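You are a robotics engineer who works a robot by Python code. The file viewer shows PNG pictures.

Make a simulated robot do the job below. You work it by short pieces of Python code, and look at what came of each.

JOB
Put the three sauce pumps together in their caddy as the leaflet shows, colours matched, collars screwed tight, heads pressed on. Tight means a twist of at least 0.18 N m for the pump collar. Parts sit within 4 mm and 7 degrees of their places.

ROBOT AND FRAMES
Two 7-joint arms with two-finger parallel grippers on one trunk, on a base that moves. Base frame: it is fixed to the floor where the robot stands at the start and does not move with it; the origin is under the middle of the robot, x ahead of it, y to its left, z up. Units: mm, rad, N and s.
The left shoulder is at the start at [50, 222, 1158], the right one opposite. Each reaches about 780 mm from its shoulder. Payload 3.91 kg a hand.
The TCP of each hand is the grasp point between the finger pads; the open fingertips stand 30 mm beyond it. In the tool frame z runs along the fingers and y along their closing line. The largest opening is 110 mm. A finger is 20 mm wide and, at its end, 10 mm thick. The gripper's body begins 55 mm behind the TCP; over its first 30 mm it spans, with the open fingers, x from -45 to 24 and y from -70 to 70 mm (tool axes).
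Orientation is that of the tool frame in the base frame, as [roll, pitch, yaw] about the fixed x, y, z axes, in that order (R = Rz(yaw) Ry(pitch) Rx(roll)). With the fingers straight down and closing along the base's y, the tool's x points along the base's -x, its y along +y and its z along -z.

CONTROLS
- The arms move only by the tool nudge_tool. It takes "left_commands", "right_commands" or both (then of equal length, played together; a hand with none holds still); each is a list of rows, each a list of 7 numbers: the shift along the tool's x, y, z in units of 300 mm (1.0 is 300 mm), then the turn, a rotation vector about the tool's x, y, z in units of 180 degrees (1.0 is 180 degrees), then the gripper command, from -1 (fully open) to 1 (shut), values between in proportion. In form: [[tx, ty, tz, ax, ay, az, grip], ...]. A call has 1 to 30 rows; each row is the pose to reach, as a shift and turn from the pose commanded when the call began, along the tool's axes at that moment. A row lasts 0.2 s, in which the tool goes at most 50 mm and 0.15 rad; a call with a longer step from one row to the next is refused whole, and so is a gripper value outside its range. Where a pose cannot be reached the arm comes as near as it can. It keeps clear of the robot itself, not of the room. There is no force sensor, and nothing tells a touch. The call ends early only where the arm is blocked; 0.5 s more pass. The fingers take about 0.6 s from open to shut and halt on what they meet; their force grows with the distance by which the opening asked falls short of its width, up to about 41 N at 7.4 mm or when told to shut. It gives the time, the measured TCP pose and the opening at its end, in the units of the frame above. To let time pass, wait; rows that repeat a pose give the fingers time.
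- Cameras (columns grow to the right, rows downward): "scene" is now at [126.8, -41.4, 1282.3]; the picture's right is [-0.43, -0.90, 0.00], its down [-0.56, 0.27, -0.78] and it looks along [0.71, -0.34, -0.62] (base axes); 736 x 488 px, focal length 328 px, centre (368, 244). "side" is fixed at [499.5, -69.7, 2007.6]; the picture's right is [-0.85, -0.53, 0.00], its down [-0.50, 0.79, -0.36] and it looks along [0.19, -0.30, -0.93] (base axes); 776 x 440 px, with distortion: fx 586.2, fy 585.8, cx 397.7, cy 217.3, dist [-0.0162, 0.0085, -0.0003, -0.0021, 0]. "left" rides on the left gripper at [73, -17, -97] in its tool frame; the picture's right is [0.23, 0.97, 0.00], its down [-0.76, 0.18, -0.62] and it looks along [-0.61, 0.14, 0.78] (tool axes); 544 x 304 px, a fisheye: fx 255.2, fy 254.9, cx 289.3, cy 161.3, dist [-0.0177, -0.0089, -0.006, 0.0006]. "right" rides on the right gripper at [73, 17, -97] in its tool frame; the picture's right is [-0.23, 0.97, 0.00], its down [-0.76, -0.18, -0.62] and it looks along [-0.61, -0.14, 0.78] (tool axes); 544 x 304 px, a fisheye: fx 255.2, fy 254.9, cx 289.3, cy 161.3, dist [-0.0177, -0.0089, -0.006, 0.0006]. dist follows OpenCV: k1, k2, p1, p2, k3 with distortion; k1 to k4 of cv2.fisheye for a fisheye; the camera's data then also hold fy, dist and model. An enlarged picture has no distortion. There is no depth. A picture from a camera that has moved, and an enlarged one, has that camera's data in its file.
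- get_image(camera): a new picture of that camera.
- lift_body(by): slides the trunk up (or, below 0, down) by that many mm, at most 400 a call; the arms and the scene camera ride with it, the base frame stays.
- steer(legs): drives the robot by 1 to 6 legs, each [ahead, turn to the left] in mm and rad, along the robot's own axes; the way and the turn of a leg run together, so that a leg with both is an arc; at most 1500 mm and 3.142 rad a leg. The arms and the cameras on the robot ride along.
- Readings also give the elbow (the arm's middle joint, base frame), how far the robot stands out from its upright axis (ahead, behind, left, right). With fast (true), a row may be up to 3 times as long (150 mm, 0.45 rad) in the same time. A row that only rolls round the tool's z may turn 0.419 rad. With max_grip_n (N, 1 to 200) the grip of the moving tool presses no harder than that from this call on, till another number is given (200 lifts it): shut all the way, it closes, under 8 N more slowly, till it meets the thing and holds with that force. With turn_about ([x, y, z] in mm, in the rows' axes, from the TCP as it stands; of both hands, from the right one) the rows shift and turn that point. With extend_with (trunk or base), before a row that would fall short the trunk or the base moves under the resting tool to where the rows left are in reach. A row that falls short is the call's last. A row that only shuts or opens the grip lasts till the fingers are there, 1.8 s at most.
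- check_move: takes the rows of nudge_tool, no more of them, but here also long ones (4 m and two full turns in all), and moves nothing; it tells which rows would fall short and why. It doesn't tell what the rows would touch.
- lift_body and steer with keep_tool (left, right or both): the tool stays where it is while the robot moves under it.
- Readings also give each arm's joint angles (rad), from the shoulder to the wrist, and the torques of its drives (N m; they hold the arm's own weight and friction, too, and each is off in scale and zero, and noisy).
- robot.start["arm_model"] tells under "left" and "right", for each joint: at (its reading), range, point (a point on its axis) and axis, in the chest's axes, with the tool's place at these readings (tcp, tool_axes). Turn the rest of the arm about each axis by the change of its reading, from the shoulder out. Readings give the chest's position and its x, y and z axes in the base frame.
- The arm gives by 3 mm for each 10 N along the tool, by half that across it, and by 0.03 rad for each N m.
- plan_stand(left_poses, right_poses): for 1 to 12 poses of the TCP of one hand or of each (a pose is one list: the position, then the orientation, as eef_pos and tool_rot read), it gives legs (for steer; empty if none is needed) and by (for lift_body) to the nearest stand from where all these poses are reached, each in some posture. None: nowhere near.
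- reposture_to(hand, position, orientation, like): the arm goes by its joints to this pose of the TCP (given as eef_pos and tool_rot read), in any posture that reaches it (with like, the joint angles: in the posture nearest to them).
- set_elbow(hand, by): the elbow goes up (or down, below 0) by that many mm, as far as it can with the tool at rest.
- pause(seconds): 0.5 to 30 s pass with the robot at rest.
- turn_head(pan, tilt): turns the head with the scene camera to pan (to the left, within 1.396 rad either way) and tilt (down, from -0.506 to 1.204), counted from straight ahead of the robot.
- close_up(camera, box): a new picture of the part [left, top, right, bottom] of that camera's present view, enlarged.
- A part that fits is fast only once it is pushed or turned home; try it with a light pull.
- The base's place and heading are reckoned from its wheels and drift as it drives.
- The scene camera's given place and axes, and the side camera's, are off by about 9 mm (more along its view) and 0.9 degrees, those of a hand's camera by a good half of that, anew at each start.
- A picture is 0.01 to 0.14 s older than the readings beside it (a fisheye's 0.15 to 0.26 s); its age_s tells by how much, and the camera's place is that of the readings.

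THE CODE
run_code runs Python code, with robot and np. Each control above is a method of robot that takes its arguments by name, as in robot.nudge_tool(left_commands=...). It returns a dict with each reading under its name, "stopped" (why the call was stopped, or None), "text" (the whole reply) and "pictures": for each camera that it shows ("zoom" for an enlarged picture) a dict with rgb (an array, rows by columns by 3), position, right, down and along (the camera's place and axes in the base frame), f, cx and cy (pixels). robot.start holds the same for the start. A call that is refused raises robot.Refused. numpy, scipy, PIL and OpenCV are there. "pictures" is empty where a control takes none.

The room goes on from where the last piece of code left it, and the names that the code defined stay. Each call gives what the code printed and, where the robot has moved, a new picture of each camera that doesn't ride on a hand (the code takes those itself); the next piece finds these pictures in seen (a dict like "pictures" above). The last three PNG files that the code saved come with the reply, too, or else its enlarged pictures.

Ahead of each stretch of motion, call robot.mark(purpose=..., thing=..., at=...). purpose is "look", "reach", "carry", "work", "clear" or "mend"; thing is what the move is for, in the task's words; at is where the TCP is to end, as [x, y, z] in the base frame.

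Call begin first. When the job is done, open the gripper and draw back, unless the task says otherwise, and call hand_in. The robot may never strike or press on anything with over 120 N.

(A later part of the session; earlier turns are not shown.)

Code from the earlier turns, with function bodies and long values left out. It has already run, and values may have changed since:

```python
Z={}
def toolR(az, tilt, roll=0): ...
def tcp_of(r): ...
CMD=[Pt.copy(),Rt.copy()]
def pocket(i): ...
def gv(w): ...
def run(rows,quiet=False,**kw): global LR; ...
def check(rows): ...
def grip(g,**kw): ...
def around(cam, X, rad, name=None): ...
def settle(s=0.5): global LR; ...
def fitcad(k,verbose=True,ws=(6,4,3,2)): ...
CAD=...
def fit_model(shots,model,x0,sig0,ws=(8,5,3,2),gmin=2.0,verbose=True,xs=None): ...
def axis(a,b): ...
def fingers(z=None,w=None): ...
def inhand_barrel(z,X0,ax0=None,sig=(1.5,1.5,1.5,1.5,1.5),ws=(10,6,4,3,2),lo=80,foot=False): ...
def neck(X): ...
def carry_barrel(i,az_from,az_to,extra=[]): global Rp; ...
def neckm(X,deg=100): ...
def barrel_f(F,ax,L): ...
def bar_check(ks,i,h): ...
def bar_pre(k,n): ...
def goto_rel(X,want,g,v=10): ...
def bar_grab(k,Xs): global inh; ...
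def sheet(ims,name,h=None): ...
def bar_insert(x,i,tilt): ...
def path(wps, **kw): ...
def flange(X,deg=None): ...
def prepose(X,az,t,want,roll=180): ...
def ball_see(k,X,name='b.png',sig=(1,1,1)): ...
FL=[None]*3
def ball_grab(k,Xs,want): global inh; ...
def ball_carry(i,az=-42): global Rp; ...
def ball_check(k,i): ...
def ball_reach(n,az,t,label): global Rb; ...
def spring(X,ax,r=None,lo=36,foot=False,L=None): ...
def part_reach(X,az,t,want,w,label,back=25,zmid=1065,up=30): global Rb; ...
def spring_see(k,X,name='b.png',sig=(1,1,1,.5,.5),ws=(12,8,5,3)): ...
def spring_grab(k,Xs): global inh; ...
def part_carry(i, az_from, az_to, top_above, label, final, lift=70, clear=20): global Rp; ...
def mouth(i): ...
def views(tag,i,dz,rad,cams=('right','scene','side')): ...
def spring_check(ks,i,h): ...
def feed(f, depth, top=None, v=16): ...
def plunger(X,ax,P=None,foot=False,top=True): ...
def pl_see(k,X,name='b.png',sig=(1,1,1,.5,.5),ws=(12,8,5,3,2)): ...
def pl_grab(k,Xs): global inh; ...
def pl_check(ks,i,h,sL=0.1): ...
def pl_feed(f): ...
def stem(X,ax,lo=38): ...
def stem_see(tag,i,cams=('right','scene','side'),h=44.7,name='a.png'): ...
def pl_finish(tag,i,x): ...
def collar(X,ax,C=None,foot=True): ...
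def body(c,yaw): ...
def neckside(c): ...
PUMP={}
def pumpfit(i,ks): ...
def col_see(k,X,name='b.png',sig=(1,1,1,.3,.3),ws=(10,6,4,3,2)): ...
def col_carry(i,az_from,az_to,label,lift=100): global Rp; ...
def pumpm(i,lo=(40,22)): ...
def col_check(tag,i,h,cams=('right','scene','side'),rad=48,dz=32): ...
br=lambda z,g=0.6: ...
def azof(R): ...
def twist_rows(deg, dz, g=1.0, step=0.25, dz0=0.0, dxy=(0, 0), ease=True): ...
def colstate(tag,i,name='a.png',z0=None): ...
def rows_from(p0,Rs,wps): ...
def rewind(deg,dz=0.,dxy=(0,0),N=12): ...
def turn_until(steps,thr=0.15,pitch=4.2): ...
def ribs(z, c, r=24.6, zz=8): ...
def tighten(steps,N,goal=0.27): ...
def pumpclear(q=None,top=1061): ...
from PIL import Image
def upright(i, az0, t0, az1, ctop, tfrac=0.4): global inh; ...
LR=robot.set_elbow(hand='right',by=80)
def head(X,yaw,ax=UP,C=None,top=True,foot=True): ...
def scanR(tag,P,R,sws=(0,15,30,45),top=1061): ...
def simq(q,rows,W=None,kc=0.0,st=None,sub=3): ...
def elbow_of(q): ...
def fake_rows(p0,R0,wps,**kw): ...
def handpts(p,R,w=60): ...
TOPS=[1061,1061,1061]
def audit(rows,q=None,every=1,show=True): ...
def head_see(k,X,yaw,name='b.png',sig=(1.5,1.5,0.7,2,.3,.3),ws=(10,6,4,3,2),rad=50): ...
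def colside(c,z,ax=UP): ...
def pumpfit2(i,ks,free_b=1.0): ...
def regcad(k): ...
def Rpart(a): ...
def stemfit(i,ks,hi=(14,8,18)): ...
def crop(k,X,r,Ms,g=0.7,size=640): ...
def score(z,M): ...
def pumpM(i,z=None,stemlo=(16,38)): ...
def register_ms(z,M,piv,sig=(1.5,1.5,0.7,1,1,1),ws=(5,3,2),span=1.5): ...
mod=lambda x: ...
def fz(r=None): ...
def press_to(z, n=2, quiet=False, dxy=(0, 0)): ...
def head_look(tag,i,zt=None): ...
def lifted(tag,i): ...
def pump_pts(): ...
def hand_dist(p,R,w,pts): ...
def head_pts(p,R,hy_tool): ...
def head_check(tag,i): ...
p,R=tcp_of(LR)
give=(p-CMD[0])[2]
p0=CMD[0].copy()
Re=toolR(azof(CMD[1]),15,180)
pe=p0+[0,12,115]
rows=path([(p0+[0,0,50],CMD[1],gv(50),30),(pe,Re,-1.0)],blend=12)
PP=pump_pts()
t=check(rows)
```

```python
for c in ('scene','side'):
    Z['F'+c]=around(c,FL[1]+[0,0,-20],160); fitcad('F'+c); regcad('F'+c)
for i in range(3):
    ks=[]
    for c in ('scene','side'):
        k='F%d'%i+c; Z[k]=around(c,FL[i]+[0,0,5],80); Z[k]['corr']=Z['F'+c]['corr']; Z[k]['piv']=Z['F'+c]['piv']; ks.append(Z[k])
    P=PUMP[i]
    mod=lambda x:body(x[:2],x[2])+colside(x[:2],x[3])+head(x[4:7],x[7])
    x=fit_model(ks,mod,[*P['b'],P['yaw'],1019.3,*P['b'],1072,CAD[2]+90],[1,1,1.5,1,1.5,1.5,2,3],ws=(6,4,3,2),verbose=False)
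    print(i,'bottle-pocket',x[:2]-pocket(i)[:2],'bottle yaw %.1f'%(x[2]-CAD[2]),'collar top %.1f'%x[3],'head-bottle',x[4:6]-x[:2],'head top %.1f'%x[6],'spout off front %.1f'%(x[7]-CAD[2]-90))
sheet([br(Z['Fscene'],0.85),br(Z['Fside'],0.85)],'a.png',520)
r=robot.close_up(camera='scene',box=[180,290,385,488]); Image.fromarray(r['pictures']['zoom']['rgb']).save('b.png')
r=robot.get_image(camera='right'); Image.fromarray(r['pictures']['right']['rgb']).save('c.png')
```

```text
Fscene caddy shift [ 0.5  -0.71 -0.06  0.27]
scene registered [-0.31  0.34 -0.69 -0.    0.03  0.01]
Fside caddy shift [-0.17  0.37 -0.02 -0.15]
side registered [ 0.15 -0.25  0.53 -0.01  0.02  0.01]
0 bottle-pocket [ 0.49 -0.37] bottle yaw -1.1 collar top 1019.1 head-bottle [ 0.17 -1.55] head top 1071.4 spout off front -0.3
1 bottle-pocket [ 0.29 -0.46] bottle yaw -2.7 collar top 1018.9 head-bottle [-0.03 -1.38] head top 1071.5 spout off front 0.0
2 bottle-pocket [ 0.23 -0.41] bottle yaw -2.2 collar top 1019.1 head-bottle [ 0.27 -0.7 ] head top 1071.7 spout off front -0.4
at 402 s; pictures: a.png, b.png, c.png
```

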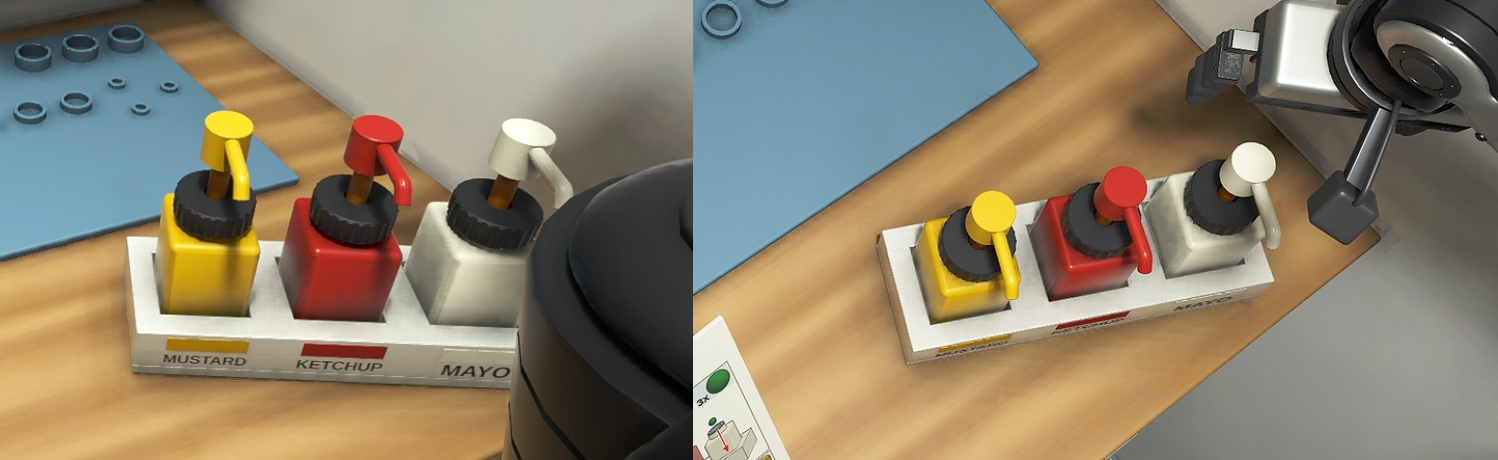

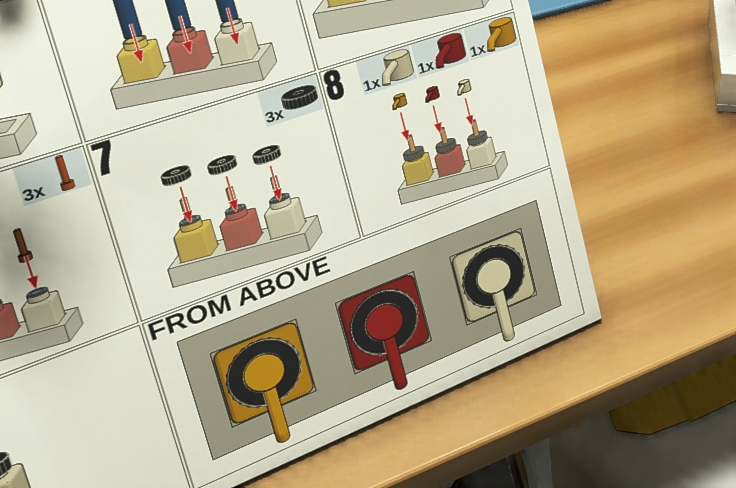

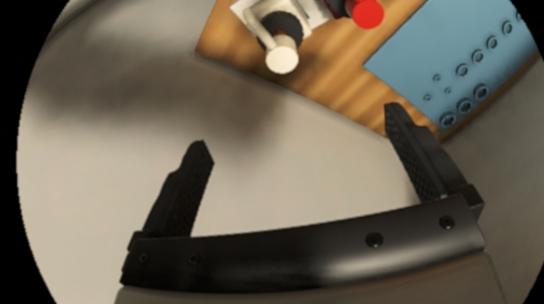

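Request:
hand_in()

```text
Handed in.
```

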